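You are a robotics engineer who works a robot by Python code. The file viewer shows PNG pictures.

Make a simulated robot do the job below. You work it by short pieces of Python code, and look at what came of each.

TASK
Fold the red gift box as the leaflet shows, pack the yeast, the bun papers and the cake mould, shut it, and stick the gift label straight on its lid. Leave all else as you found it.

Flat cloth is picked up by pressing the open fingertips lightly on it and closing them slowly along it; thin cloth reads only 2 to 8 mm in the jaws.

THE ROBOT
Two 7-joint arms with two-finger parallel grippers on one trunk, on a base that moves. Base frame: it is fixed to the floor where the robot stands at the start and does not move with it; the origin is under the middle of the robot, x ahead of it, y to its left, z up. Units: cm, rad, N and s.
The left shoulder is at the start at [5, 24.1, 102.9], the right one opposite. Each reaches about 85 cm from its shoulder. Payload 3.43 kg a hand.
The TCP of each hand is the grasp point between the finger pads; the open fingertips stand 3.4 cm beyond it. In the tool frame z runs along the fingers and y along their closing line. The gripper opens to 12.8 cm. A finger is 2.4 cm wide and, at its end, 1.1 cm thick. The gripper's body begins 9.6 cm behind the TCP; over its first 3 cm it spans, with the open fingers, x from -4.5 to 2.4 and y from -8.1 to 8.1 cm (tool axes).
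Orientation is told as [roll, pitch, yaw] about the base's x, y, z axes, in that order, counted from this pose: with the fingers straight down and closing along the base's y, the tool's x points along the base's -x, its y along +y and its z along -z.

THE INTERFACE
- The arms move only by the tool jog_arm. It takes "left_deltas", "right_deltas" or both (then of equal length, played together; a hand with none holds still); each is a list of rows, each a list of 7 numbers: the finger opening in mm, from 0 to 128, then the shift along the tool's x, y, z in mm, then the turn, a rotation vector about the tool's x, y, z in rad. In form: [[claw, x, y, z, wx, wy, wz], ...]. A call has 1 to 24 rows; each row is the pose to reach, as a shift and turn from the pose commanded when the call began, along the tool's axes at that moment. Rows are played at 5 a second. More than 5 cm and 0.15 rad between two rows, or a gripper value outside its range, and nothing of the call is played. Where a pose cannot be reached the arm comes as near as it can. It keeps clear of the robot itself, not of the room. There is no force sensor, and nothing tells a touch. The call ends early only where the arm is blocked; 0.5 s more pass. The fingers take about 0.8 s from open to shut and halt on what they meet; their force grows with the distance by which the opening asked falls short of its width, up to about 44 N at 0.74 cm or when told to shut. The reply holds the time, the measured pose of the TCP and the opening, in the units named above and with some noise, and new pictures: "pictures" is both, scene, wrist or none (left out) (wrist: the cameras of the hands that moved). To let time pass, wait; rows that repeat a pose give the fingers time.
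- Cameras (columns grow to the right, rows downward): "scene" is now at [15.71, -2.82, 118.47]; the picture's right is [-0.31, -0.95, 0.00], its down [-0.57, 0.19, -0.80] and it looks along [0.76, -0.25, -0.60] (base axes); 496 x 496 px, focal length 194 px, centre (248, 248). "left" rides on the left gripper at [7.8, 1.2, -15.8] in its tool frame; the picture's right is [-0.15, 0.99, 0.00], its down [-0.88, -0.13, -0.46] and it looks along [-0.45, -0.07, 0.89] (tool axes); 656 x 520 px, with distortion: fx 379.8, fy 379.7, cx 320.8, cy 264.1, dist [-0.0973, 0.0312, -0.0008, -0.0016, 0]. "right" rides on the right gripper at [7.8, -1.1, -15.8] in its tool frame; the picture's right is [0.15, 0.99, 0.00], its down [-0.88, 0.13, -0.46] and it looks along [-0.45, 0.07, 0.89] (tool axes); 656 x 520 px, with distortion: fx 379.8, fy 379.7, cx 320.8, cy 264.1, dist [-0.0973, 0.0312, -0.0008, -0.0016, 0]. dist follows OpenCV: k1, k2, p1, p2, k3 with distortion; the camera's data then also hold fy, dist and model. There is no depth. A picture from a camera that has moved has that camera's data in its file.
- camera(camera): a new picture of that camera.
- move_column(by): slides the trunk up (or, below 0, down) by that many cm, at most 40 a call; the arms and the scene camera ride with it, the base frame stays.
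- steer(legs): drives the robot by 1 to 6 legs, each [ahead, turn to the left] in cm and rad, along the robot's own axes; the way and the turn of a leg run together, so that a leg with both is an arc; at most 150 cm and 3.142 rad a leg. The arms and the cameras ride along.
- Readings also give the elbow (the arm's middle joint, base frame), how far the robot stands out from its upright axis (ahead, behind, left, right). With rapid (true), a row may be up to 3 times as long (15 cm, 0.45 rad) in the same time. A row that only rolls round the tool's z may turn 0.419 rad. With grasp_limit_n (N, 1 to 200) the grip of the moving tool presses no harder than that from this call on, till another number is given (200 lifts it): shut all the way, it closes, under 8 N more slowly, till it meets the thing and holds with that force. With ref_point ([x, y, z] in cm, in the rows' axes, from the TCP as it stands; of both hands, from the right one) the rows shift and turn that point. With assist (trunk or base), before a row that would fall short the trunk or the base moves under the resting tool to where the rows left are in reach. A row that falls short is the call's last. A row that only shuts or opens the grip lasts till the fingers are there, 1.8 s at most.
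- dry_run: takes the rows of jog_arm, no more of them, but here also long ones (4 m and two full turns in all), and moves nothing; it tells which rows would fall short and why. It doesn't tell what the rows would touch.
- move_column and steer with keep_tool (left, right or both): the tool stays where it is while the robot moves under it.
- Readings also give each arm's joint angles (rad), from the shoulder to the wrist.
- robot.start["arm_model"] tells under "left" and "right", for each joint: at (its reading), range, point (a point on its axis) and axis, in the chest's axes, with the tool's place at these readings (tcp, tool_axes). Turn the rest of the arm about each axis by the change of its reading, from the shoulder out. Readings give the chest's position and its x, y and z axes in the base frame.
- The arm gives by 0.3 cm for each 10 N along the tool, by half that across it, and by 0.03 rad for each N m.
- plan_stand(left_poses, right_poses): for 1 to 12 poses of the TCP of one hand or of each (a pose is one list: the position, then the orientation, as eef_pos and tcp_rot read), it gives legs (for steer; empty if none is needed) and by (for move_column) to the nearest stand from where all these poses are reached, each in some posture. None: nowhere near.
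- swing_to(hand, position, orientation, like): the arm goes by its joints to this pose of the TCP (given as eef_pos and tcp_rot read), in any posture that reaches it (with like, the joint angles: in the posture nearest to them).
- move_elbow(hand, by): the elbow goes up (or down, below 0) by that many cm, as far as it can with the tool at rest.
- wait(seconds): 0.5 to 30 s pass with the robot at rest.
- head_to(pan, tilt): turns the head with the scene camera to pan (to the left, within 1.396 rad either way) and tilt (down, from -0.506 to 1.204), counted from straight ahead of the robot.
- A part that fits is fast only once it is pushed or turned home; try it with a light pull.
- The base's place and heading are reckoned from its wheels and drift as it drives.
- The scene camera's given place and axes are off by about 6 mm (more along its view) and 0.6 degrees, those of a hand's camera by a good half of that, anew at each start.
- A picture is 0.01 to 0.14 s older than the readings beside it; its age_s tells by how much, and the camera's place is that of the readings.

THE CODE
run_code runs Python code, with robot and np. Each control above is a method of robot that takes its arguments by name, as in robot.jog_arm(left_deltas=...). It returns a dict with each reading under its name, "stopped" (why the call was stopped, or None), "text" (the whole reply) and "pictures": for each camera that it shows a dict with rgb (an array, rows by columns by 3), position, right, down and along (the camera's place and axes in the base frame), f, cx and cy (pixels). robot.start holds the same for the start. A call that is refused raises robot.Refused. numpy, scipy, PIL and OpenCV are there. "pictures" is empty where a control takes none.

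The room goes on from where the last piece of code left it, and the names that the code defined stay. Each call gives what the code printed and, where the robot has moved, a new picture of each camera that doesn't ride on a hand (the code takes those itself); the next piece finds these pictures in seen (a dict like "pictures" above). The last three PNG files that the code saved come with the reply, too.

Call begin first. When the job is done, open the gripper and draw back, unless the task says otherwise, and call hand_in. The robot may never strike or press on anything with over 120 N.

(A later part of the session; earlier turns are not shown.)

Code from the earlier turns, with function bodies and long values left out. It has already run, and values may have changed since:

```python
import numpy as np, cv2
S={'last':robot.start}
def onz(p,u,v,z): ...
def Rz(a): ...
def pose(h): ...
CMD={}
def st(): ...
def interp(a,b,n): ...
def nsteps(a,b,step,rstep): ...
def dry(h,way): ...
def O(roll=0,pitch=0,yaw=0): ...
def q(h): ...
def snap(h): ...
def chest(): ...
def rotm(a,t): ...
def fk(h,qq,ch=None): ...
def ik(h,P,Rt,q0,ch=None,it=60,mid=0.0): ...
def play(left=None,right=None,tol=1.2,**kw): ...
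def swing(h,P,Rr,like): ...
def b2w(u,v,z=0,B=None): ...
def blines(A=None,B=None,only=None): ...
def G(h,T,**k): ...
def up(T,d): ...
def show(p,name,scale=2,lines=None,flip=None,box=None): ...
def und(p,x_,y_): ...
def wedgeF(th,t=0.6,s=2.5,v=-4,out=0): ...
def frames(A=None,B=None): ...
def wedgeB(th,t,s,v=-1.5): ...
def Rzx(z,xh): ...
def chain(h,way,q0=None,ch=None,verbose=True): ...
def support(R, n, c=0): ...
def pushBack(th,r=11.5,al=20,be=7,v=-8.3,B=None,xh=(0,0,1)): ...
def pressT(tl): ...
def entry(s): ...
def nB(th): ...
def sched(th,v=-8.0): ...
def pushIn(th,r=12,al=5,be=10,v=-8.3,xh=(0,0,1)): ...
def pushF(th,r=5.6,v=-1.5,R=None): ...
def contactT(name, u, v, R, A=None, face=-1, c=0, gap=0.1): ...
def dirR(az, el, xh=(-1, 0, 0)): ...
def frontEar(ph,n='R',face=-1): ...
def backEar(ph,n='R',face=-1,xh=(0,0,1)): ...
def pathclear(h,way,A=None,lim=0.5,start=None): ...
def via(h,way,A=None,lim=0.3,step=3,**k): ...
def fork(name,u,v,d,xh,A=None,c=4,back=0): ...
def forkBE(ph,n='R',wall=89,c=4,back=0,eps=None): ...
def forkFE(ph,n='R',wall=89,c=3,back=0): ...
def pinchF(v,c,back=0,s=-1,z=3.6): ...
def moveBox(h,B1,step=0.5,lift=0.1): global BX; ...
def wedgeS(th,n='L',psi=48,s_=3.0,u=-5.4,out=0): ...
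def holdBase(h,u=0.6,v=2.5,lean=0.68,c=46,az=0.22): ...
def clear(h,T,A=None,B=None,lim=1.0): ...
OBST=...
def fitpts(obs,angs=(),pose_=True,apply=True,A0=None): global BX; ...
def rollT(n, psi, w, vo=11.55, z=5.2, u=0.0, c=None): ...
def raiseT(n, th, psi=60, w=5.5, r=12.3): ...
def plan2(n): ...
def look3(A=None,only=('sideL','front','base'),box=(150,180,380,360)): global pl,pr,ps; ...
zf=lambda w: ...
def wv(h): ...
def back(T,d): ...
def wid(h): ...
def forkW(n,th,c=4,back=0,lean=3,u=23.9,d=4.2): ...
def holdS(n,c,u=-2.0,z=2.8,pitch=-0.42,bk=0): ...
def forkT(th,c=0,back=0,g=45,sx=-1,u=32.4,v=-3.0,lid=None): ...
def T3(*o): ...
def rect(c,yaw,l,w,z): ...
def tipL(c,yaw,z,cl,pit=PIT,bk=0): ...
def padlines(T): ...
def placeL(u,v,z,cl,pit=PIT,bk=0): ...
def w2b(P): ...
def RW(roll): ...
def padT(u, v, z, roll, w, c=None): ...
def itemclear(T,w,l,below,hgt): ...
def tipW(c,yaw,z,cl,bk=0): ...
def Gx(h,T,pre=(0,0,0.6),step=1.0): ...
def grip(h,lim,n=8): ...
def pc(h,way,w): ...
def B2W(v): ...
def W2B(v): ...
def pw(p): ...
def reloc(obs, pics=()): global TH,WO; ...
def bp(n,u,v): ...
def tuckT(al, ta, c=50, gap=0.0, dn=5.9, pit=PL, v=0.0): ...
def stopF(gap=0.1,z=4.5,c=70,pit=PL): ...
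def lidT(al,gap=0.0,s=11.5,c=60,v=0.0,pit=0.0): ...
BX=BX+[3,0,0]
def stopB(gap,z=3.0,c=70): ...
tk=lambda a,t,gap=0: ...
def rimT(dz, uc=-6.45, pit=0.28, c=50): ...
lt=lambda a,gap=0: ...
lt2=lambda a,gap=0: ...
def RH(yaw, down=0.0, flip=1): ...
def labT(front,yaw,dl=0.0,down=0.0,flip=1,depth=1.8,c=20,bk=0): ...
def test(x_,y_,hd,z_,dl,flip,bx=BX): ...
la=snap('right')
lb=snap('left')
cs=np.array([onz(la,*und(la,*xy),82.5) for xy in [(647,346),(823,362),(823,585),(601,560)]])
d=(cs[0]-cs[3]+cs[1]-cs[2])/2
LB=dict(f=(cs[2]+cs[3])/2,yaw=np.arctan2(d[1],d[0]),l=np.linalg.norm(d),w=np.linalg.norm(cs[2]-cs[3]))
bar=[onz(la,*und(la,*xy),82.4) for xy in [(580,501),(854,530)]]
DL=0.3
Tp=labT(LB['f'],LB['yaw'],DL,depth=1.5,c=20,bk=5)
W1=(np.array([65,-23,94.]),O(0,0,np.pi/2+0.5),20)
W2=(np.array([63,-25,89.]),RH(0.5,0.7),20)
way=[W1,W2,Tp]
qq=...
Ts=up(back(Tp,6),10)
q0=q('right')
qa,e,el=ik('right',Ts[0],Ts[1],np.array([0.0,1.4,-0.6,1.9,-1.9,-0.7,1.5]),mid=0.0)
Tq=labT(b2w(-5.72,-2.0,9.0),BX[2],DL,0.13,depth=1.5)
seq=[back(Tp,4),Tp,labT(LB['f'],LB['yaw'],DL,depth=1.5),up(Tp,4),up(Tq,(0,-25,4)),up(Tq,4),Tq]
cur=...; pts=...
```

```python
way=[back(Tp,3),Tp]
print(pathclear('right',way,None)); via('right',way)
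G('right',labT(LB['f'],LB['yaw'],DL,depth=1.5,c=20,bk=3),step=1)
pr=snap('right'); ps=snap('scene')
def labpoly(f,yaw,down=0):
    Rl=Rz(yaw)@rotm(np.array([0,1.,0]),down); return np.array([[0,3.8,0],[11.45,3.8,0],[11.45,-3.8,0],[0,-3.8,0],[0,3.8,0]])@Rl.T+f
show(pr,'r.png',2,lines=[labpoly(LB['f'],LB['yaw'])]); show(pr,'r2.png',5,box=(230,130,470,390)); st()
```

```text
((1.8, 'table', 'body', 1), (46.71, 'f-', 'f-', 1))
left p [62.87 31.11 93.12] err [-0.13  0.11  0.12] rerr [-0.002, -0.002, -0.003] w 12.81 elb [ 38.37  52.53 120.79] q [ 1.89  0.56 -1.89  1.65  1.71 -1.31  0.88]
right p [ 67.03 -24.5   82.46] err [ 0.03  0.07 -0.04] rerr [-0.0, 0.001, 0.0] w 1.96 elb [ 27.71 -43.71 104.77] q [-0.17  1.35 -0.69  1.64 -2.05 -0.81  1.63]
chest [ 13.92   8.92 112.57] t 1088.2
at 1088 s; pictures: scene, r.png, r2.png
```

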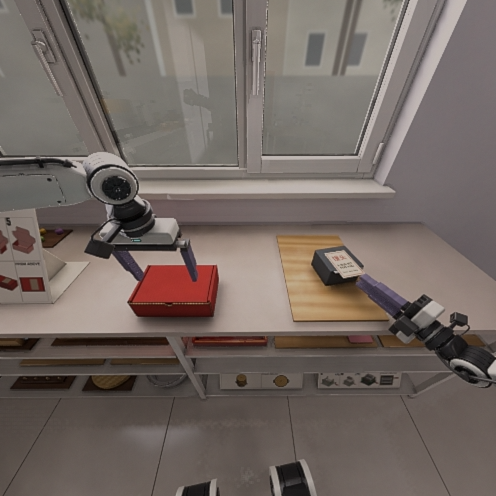

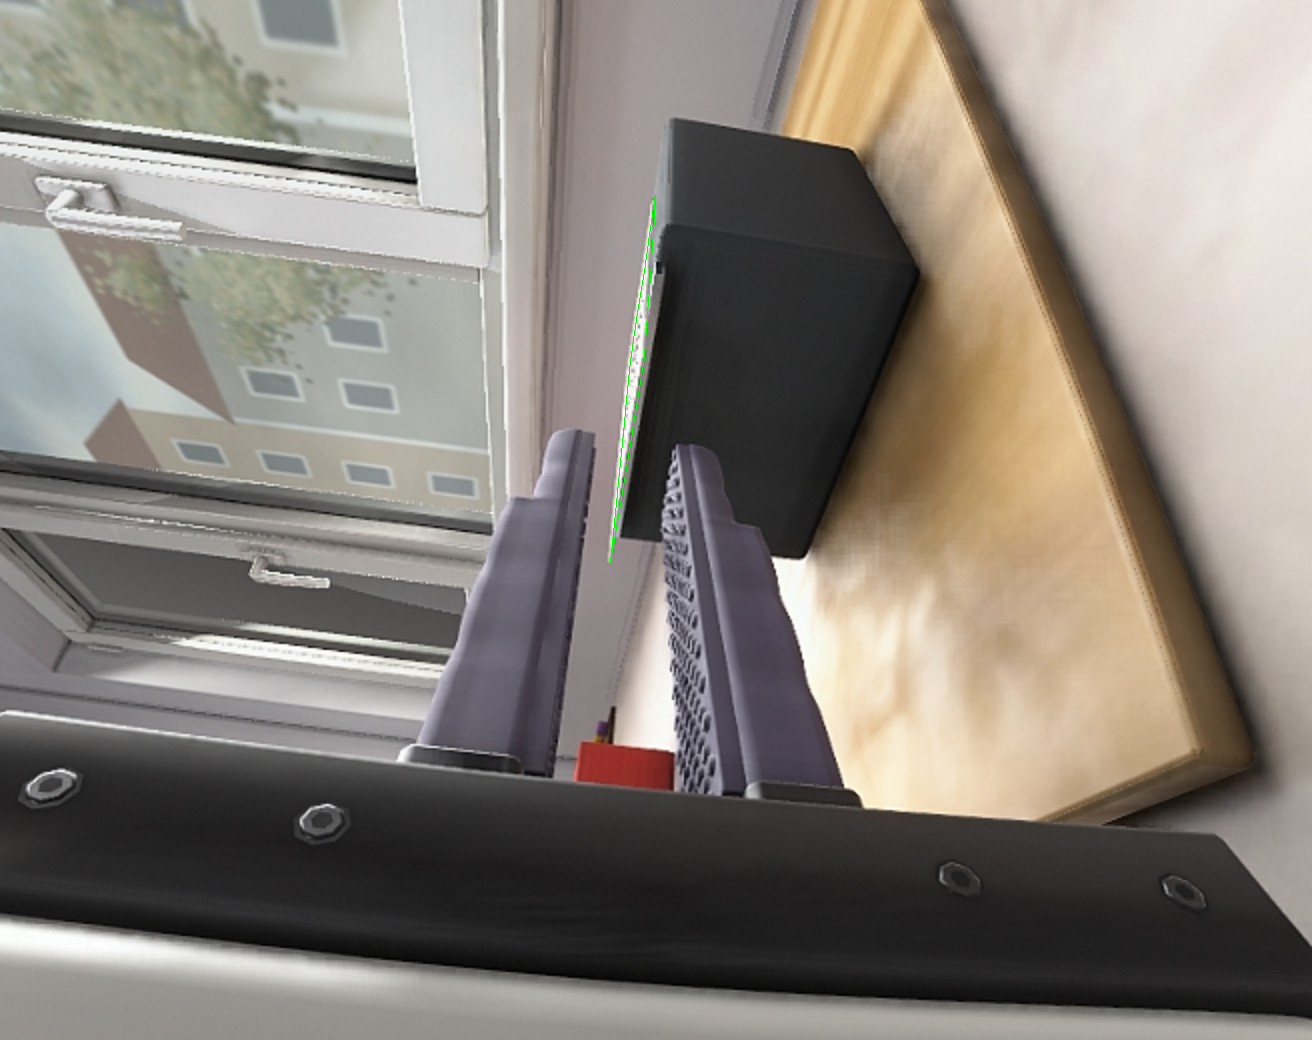

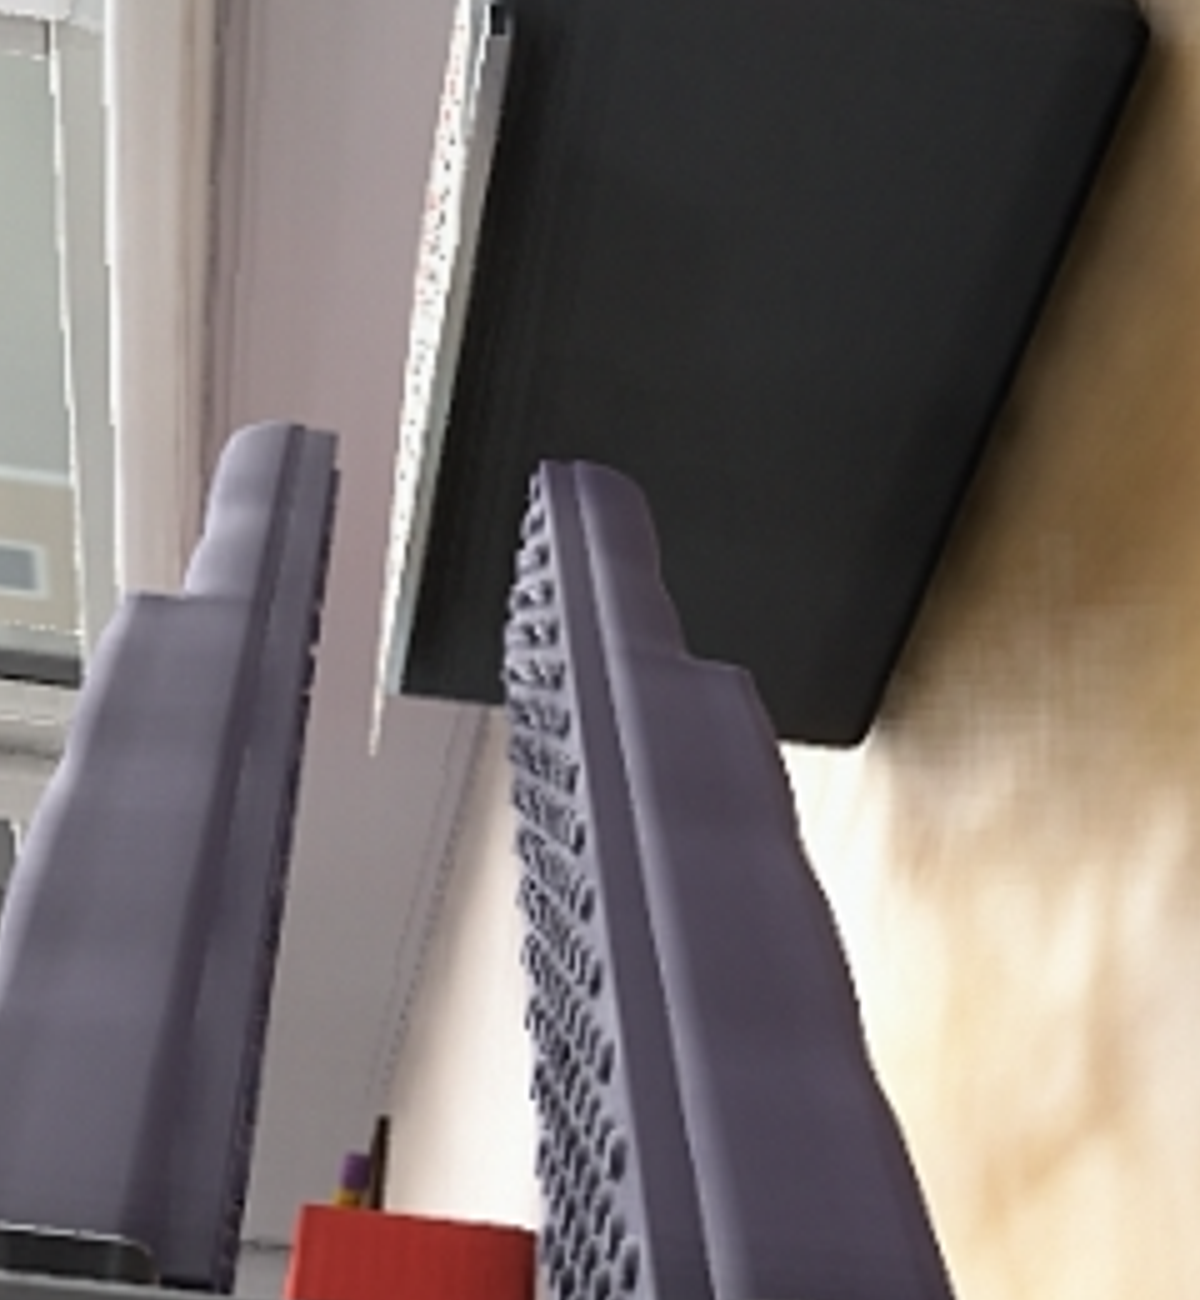

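```python
Tg=labT(LB['f'],LB['yaw'],DL,depth=1.55,c=20)
print(Gx('right',Tg,pre=tuple(-Tg[1][:,2]*0.8),step=0.7))
P,R,c=CMD['right']
play(right=[(P,R,12)]*2+[(P,R,6)]*2,grasp_limit_n=25)
print(grip('right',25))
Pg,Rg=pose('right'); print(Pg-Tg[0])
# label in the tool frame
LT=dict(f=Rg.T@(LB['f']-Pg),R=Rg.T@Rz(LB['yaw']))
pr=snap('right'); show(pr,'r.png',4,box=(230,60,470,390))
ax=Rz(LB['yaw'])@[1,0,0]
G('right',up(CMD['right'],-ax*0.6+[0,0,0.15]),step=0.15)
pr=snap('right'); show(pr,'r2.png',4,box=(230,60,470,390)); st()
```

```text
[ 0.   -0.02 -0.04]
0.0
[-0.01 -0.06 -0.05]
left p [62.87 31.11 93.12] err [-0.13  0.11  0.12] rerr [-0.002, -0.002, -0.003] w 12.81 elb [ 38.37  52.53 120.79] q [ 1.89  0.56 -1.89  1.65  1.71 -1.31  0.88]
right p [ 68.98 -23.04  82.68] err [-0.03  0.15  0.05] rerr [-0.0, 0.001, 0.001] w 0.0 elb [ 27.95 -43.22 103.1 ] q [-0.09  1.3  -0.68  1.63 -2.08 -0.73  1.64]
chest [ 13.92   8.92 112.57] t 1095.9
at 1096 s; pictures: scene, r.png, r2.png
```

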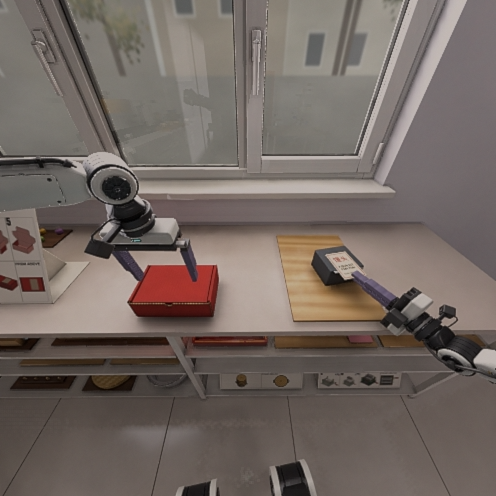

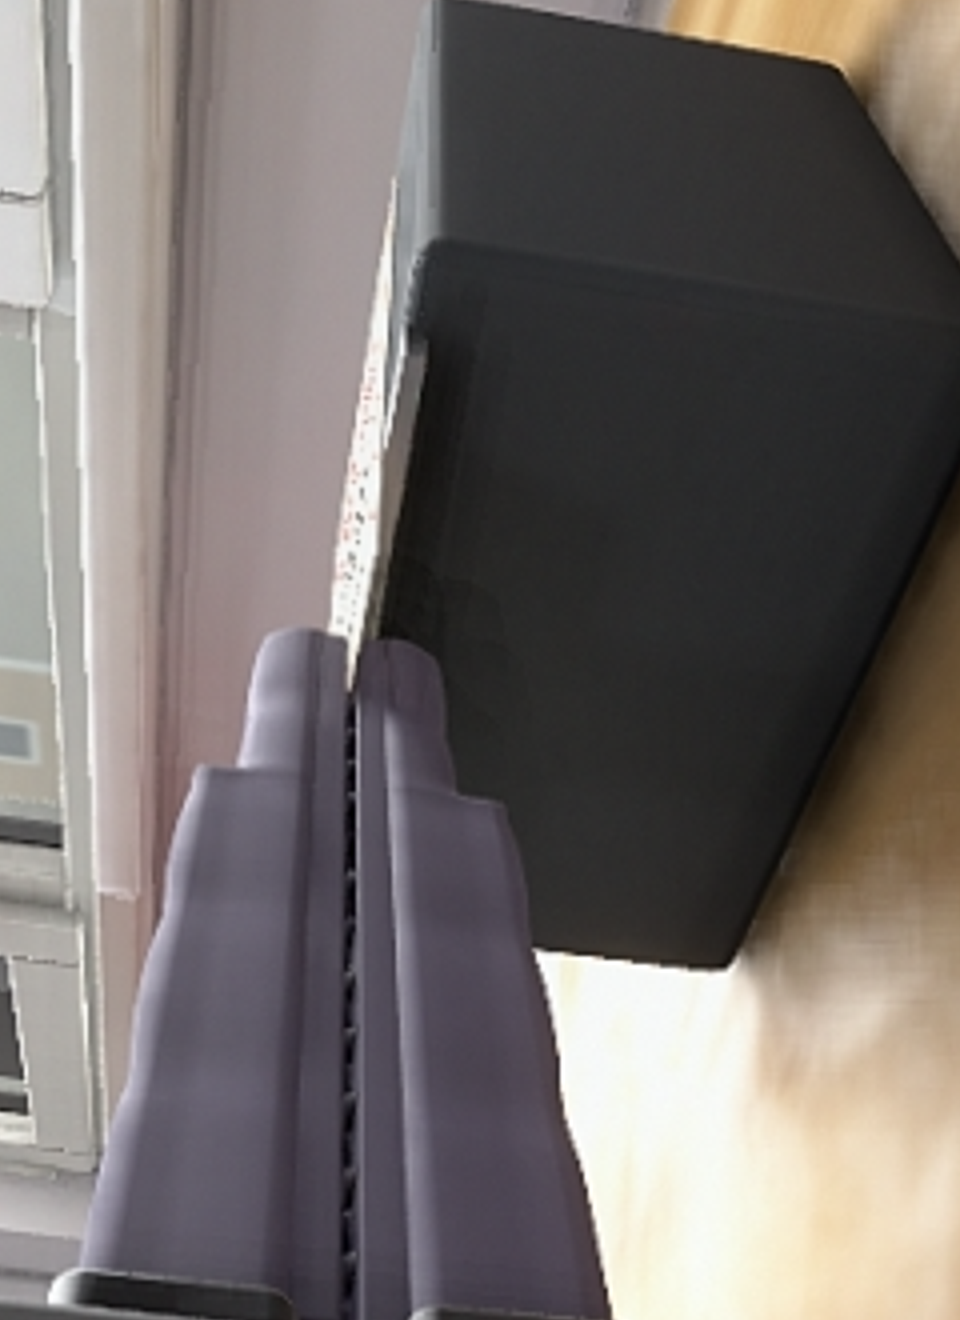

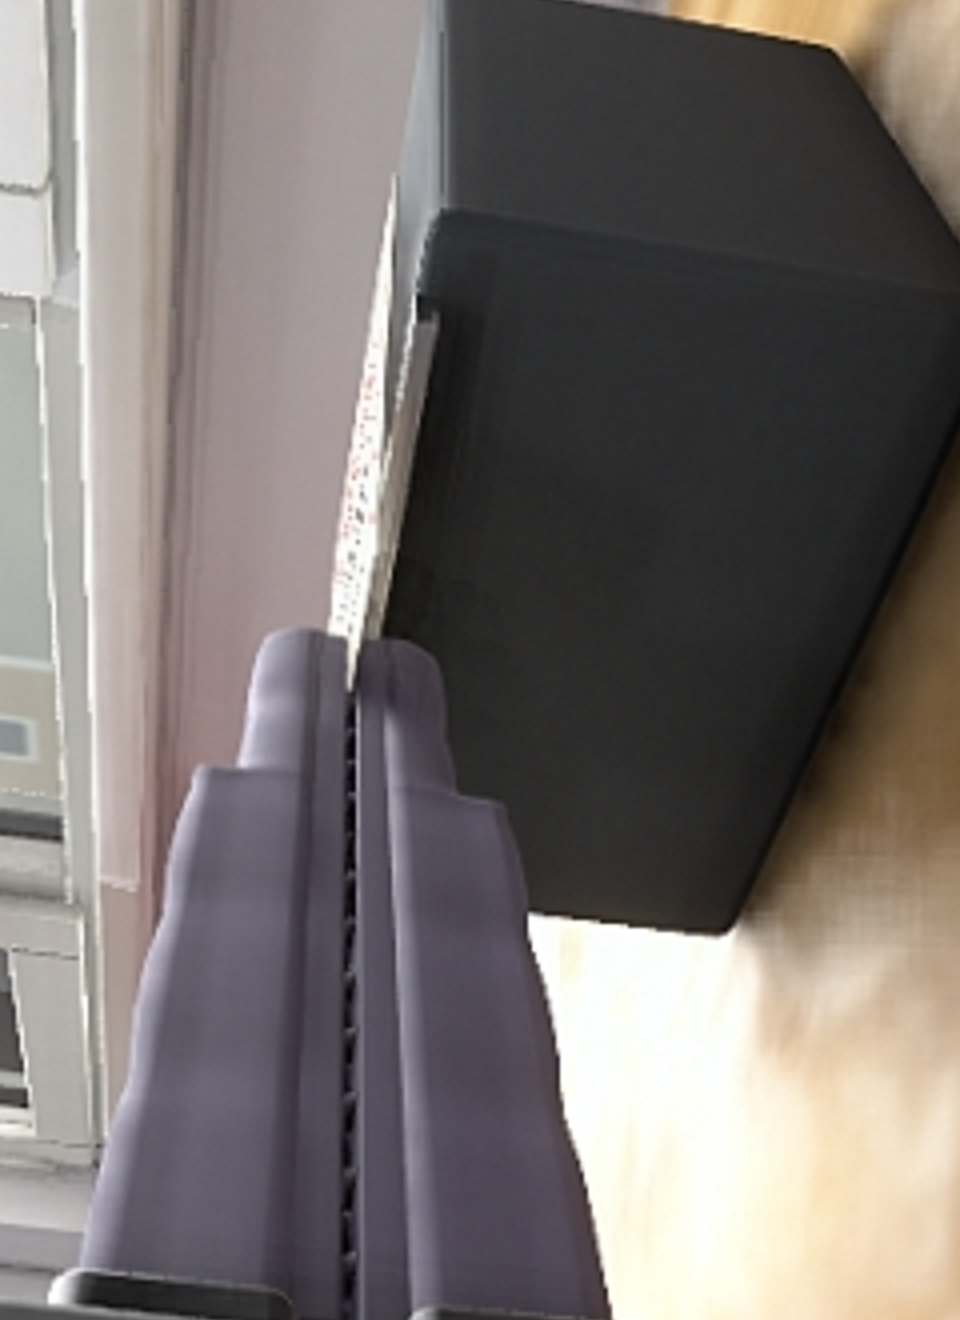

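```python
G('right',up(CMD['right'],-ax*2+[0,0,1.0]),step=0.4)
G('right',up(CMD['right'],-ax*2+[0,0,3.5]),step=0.8)
def labnow():
    P,R=pose('right'); return np.array([[0,3.8,0],[11.45,3.8,0],[11.45,-3.8,0],[0,-3.8,0],[0,3.8,0]])@(R@LT['R']).T+P+R@LT['f']
pr=snap('right'); ps=snap('scene')
show(pr,'r.png',4,box=(230,60,470,390),lines=[labnow()]); show(ps,'s.png',6,box=(280,220,420,330),lines=[labnow()]); st()
```

```text
left p [62.87 31.11 93.12] err [-0.13  0.11  0.12] rerr [-0.002, -0.002, -0.003] w 12.81 elb [ 38.37  52.53 120.79] q [ 1.89  0.56 -1.89  1.65  1.71 -1.31  0.88]
right p [ 65.18 -24.1   87.14] err [ 0.06 -0.02  0.01] rerr [-0.0, 0.001, 0.001] w 0.0 elb [ 28.66 -44.61 110.8 ] q [-0.27  1.57 -0.68  1.83 -1.83 -0.91  1.51]
chest [ 13.92   8.92 112.57] t 1100.2
at 1100 s; pictures: scene, r.png, s.png
```

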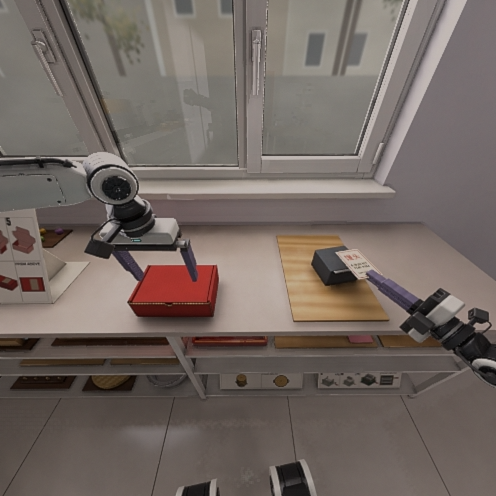

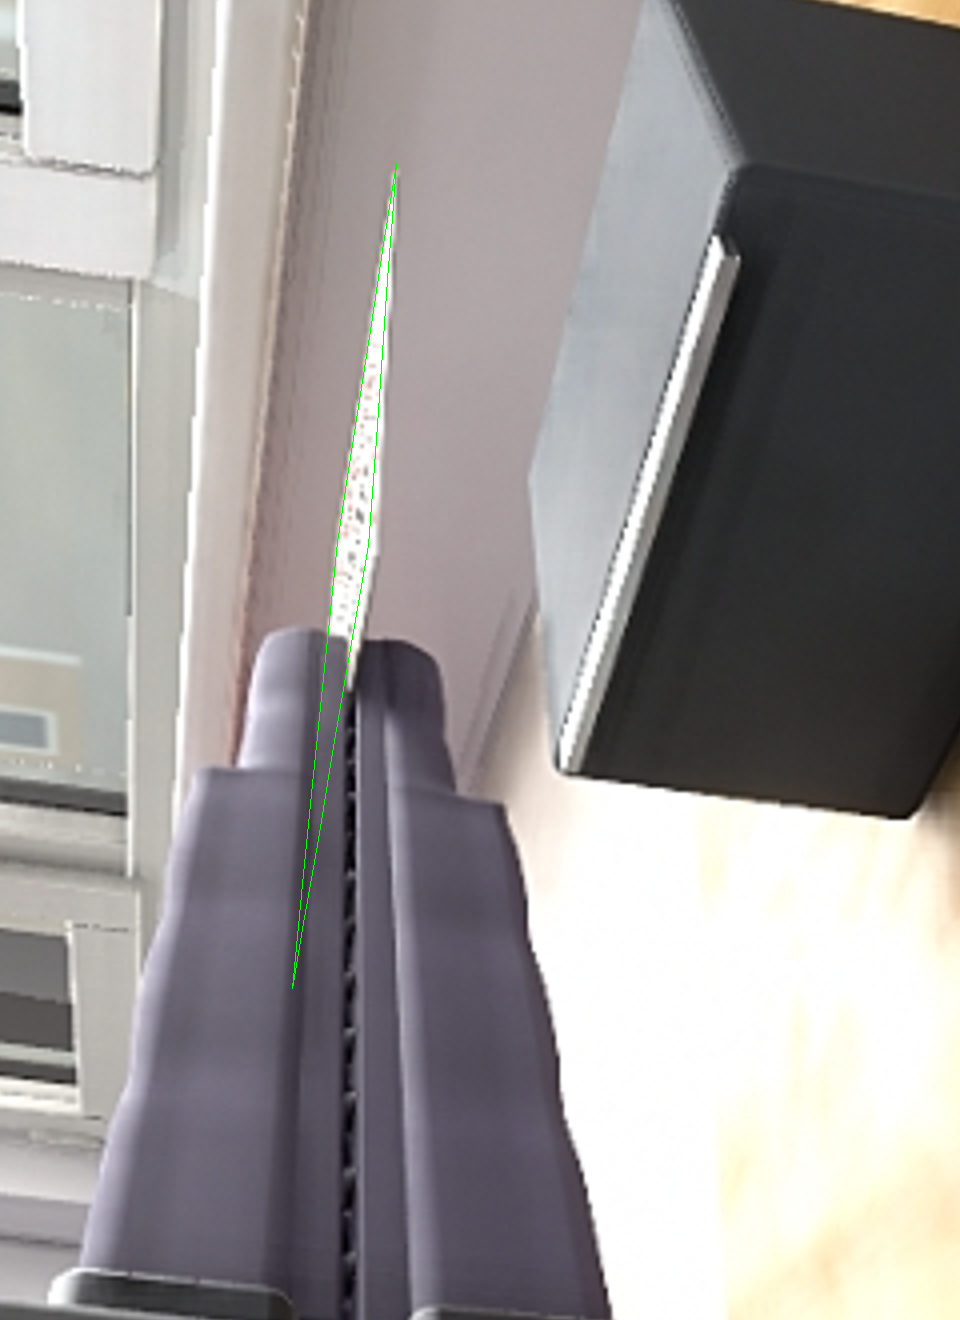

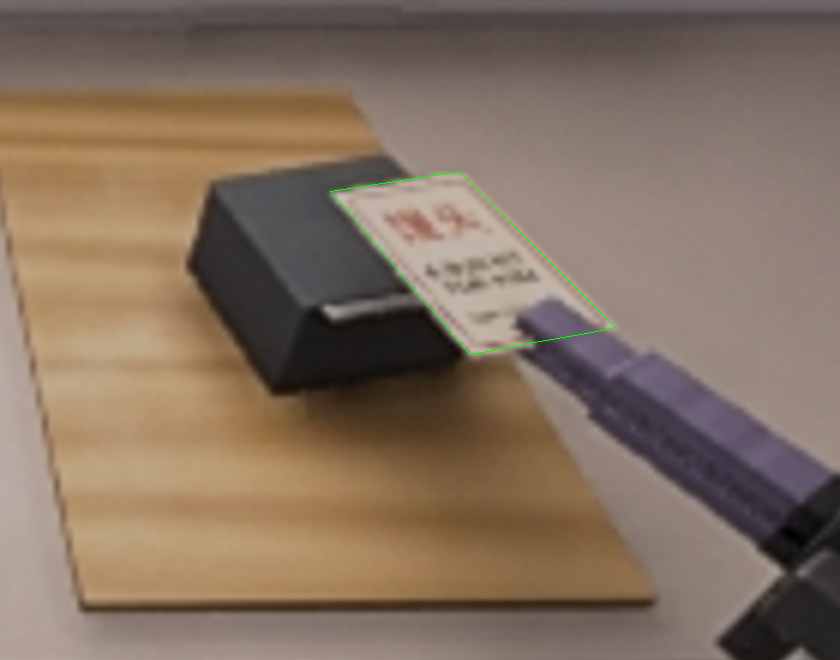

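```python
def labAt(u,v,zf,down,yaw=0.0,c=0):
    # hand pose for the label's front-edge centre at (u,v,zf)
    Rl=Rz(BX[2]+yaw)@rotm(np.array([0,1.,0]),down); R=Rl@LT['R'].T
    return (b2w(u,v,zf)-R@LT['f'],R,c)
G('left',(np.array([64.5,31,96.]),O(0,-0.1,0.0),128))
way=[labAt(-6,-35,13,0.05),labAt(-6,-15,12.5,0.1),labAt(-5.7,-2,12.3,0.13)]
print(pathclear('right',way,None)); via('right',way,step=2.5)
pl=snap('left'); pr=snap('right')
show(pl,'l.png',3,box=(130,120,530,440),lines=[labnow()]+blines(only=('lid',))); show(pr,'r.png',2,lines=[labnow()]+blines(only=('lid',))); st()
```

```text
((9, None), (5.07, 'f-', 'f-', 2))
left p [64.42 31.43 95.99] err [-0.08  0.43 -0.01] rerr [-0.003, -0.001, 0.003] w 12.81 elb [ 39.4   50.87 121.31] q [ 1.91  0.51 -1.85  1.49  1.8  -1.42  0.79]
right p [61.23 29.17 86.56] err [-0.09 -0.13  0.09] rerr [-0.001, -0.001, -0.0] w 0.0 elb [32.29 -6.78 84.06] q [ 0.34 -0.12 -1.15  1.57 -1.04 -1.1  -0.3 ]
chest [ 13.96   8.95 112.64] t 1108.2
at 1108 s; pictures: scene, l.png, r.png
```

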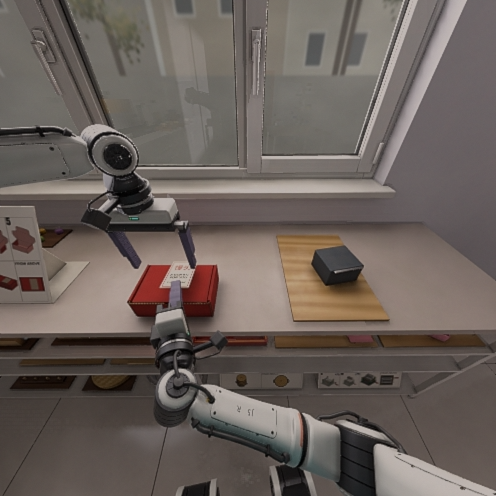

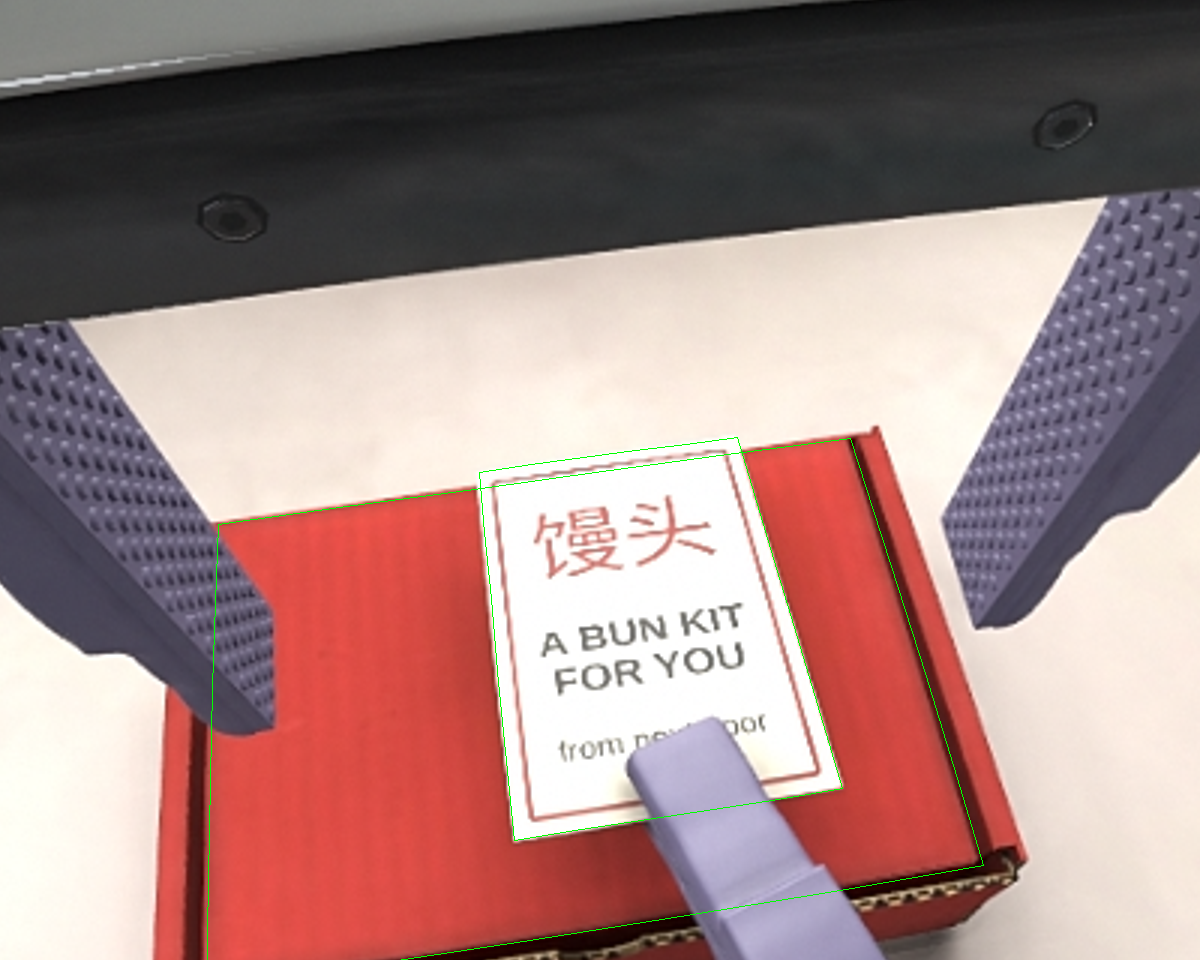

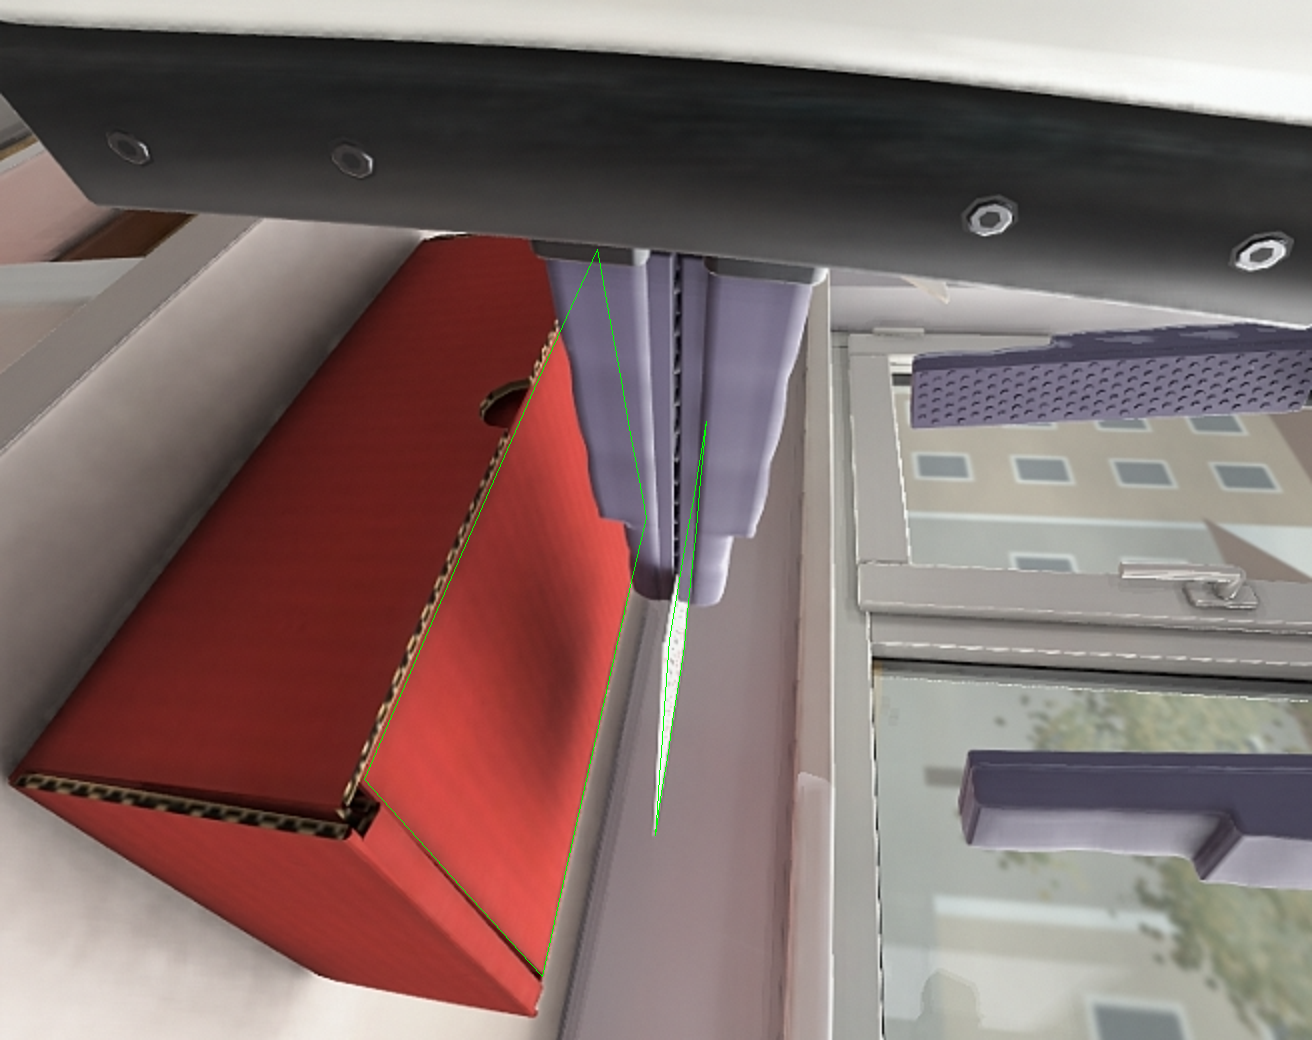

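```python
def labB(): return np.array([w2b(p) for p in labnow()[:4]])
T=labAt(-5.57,-2,9.75,0.13)
print(Gx('right',T,pre=(0,0,0.8),step=0.6)); print(labB())
pl=snap('left'); pr=snap('right')
show(pl,'l.png',3.5,box=(150,230,510,470),lines=[labnow()]+blines(only=('lid',))); show(pr,'r.png',4,box=(240,230,400,480)); st()
```

```text
[ 0.17  0.13 -0.1 ]
[[-5.4   1.92  9.64]
 [ 5.95  1.92  8.16]
 [ 5.95 -5.68  8.17]
 [-5.4  -5.68  9.65]]
left p [64.43 31.42 95.99] err [-0.07  0.42 -0.01] rerr [-0.003, -0.001, 0.003] w 12.81 elb [ 39.4   50.87 121.31] q [ 1.91  0.51 -1.85  1.49  1.8  -1.42  0.79]
right p [61.61 29.44 83.84] err [ 0.13 -0.02 -0.02] rerr [-0.001, -0.001, -0.0] w 0.0 elb [32.44 -7.12 83.75] q [ 0.33 -0.12 -1.16  1.49 -1.09 -1.07 -0.21]
chest [ 13.96   8.95 112.64] t 1111.1
at 1111 s; pictures: scene, l.png, r.png
```

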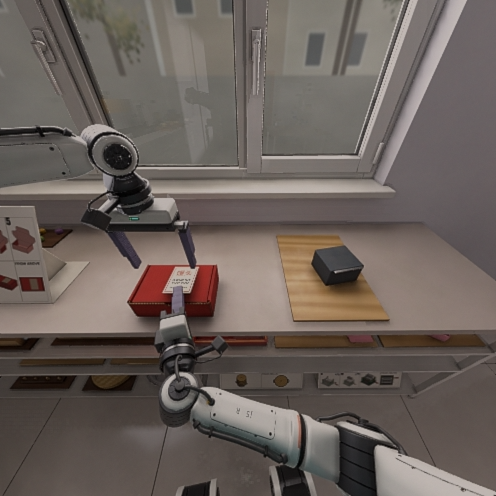

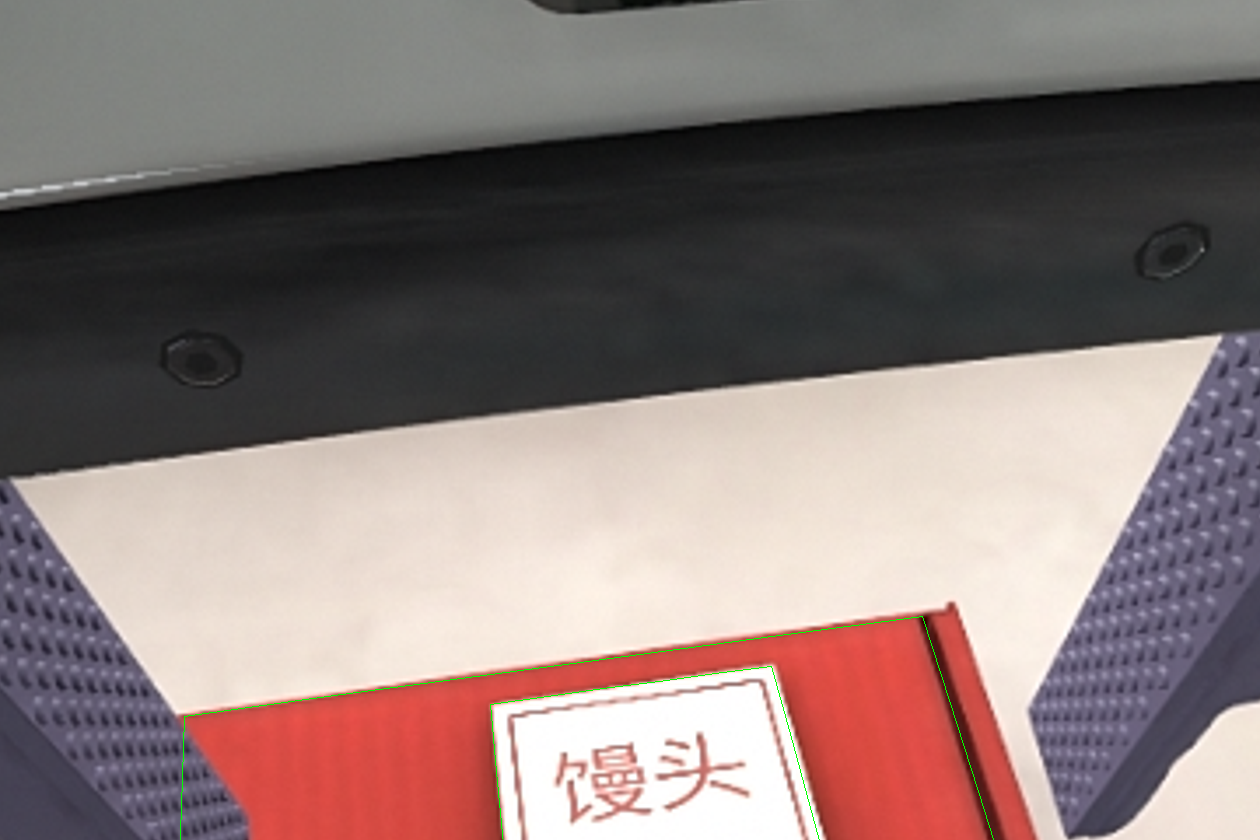

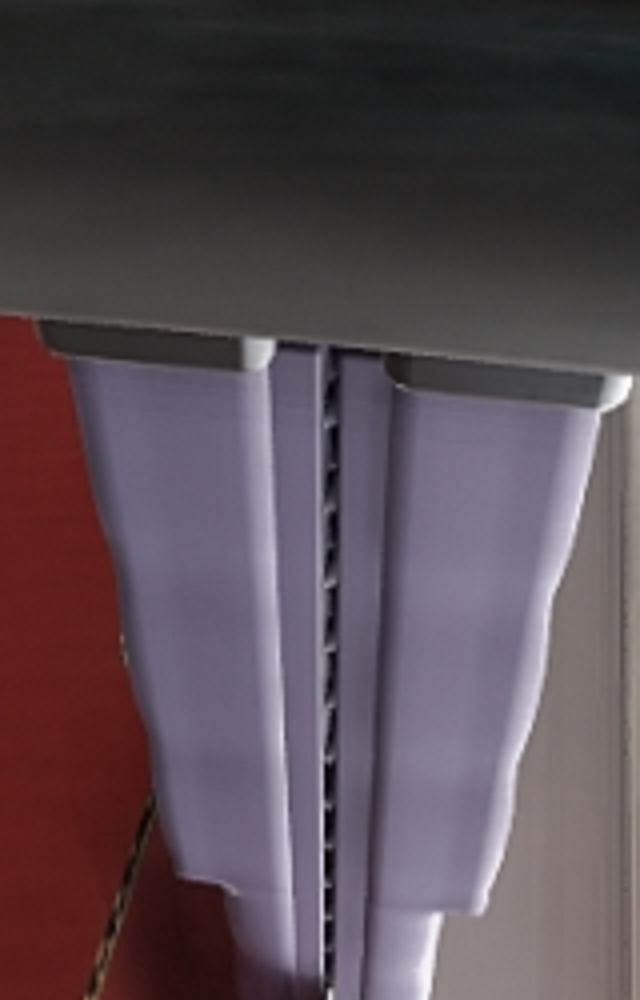

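```python
def showf(p,name,scale,box,lines=None):
    # box given in the displayed (possibly turned) picture, native pixels
    H,W=p['rgb'].shape[:2]; fl=p['name']!='scene' and p['down'][2]>-0.05
    if fl: box=(W-box[2],H-box[3],W-box[0],H-box[1])
    show(p,name,scale,lines=lines,box=box)
G('right',up(CMD['right'],(-0.12,-0.1,-0.15)),step=0.1); print(labB())
G('right',up(CMD['right'],(0,0,7.84-labB()[1:3,2].mean())),step=0.08); print(labB())
pl=snap('left'); pr=snap('right')
showf(pl,'l.png',3.5,(150,210,510,450),lines=[labnow()]+blines(only=('lid',))); showf(pr,'r.png',5,(240,230,400,460)); st()
```

```text
[[-5.7   1.81  9.67]
 [ 5.65  1.8   8.19]
 [ 5.65 -5.8   8.2 ]
 [-5.7  -5.79  9.68]]
[[-5.65  1.86  9.2 ]
 [ 5.71  1.86  7.72]
 [ 5.71 -5.74  7.73]
 [-5.65 -5.74  9.21]]
left p [64.43 31.42 95.99] err [-0.07  0.42 -0.01] rerr [-0.003, -0.001, 0.003] w 12.81 elb [ 39.4   50.87 121.31] q [ 1.91  0.51 -1.85  1.49  1.8  -1.42  0.79]
right p [61.38 29.37 83.37] err [0.01 0.01 0.02] rerr [-0.001, -0.001, -0.0] w 0.0 elb [32.02 -6.94 84.05] q [ 0.33 -0.12 -1.17  1.48 -1.1  -1.07 -0.2 ]
chest [ 13.96   8.95 112.64] t 1114.1
at 1114 s; pictures: scene, l.png, r.png
```

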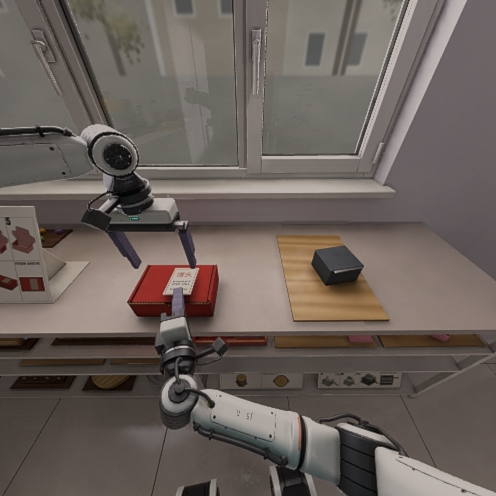

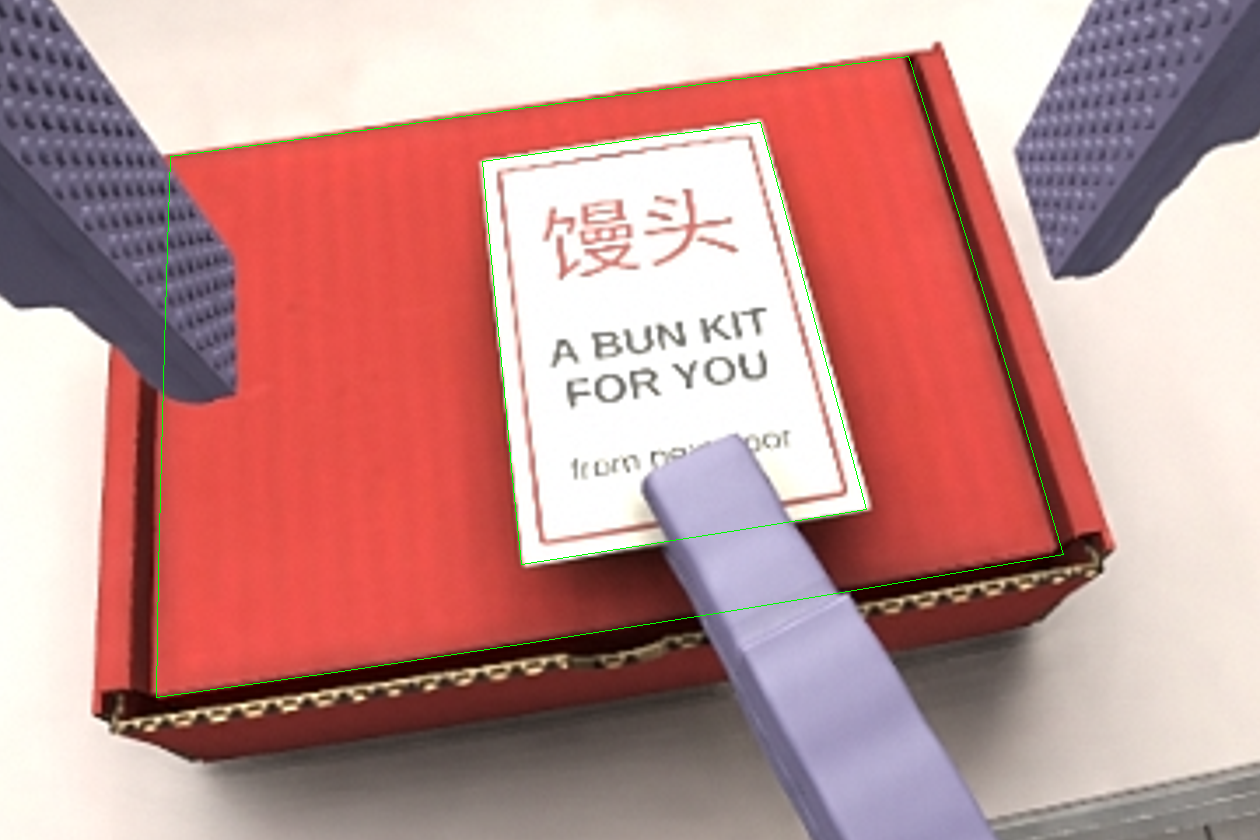

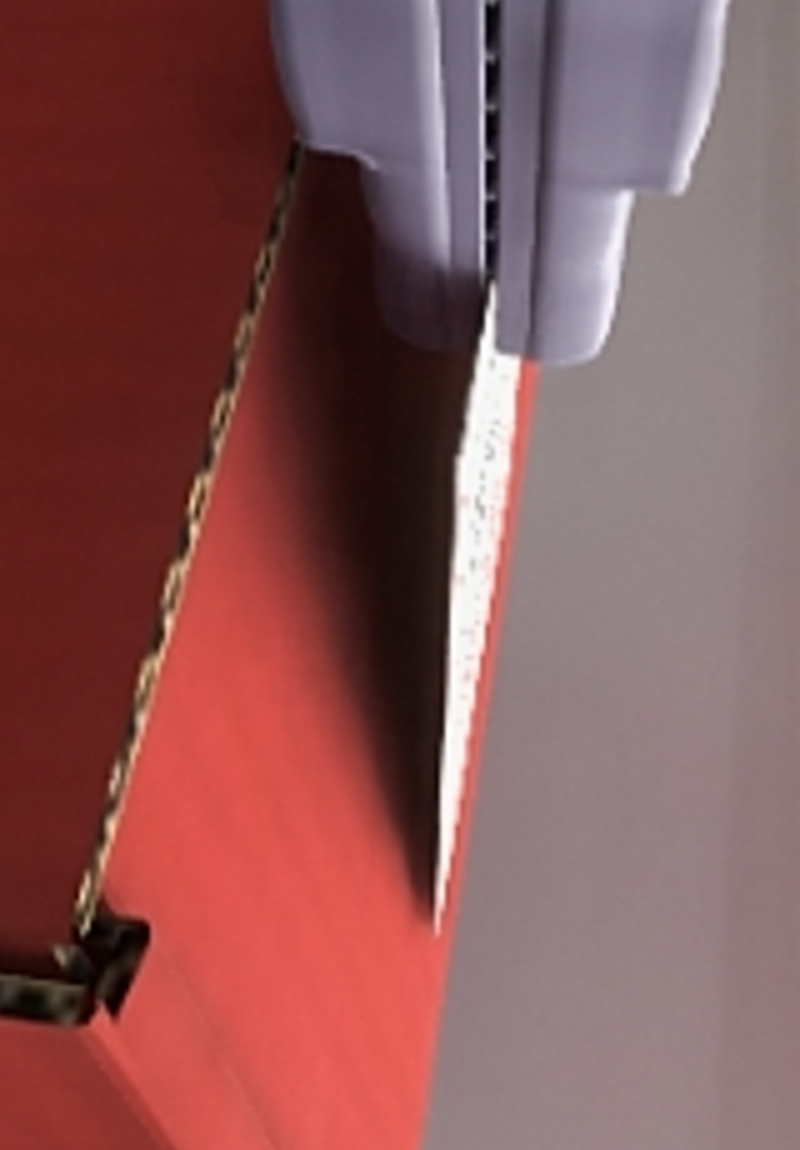

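```python
Lset=labnow().copy()
P,R,c=CMD['right']
play(right=[(P,R,4)]*4); play(right=[(P+[0,0,0.1],R,4)]*2)
print(S['last']['right_gripper_width'])
pl=snap('left'); showf(pl,'l0.png',3.5,(150,210,510,450),lines=[Lset])
G('right',up(CMD['right'],Rz(BX[2])@[-0.45,0,0.03]),step=0.15)
pl=snap('left'); pr=snap('right')
showf(pl,'l.png',3.5,(150,210,510,450),lines=[Lset]); showf(pr,'r.png',5,(240,230,400,460),lines=[Lset]); st()
```

```text
0.42
left p [64.43 31.42 95.99] err [-0.07  0.42 -0.01] rerr [-0.003, -0.001, 0.003] w 12.81 elb [ 39.4   50.87 121.31] q [ 1.91  0.51 -1.85  1.49  1.8  -1.42  0.79]
right p [60.97 29.4  83.59] err [0.06 0.04 0.11] rerr [-0.001, -0.001, -0.0] w 0.42 elb [32.07 -7.26 83.84] q [ 0.32 -0.12 -1.17  1.49 -1.1  -1.08 -0.2 ]
chest [ 13.96   8.95 112.64] t 1118.7
at 1119 s; pictures: scene, l0.png, l.png, r.png
```

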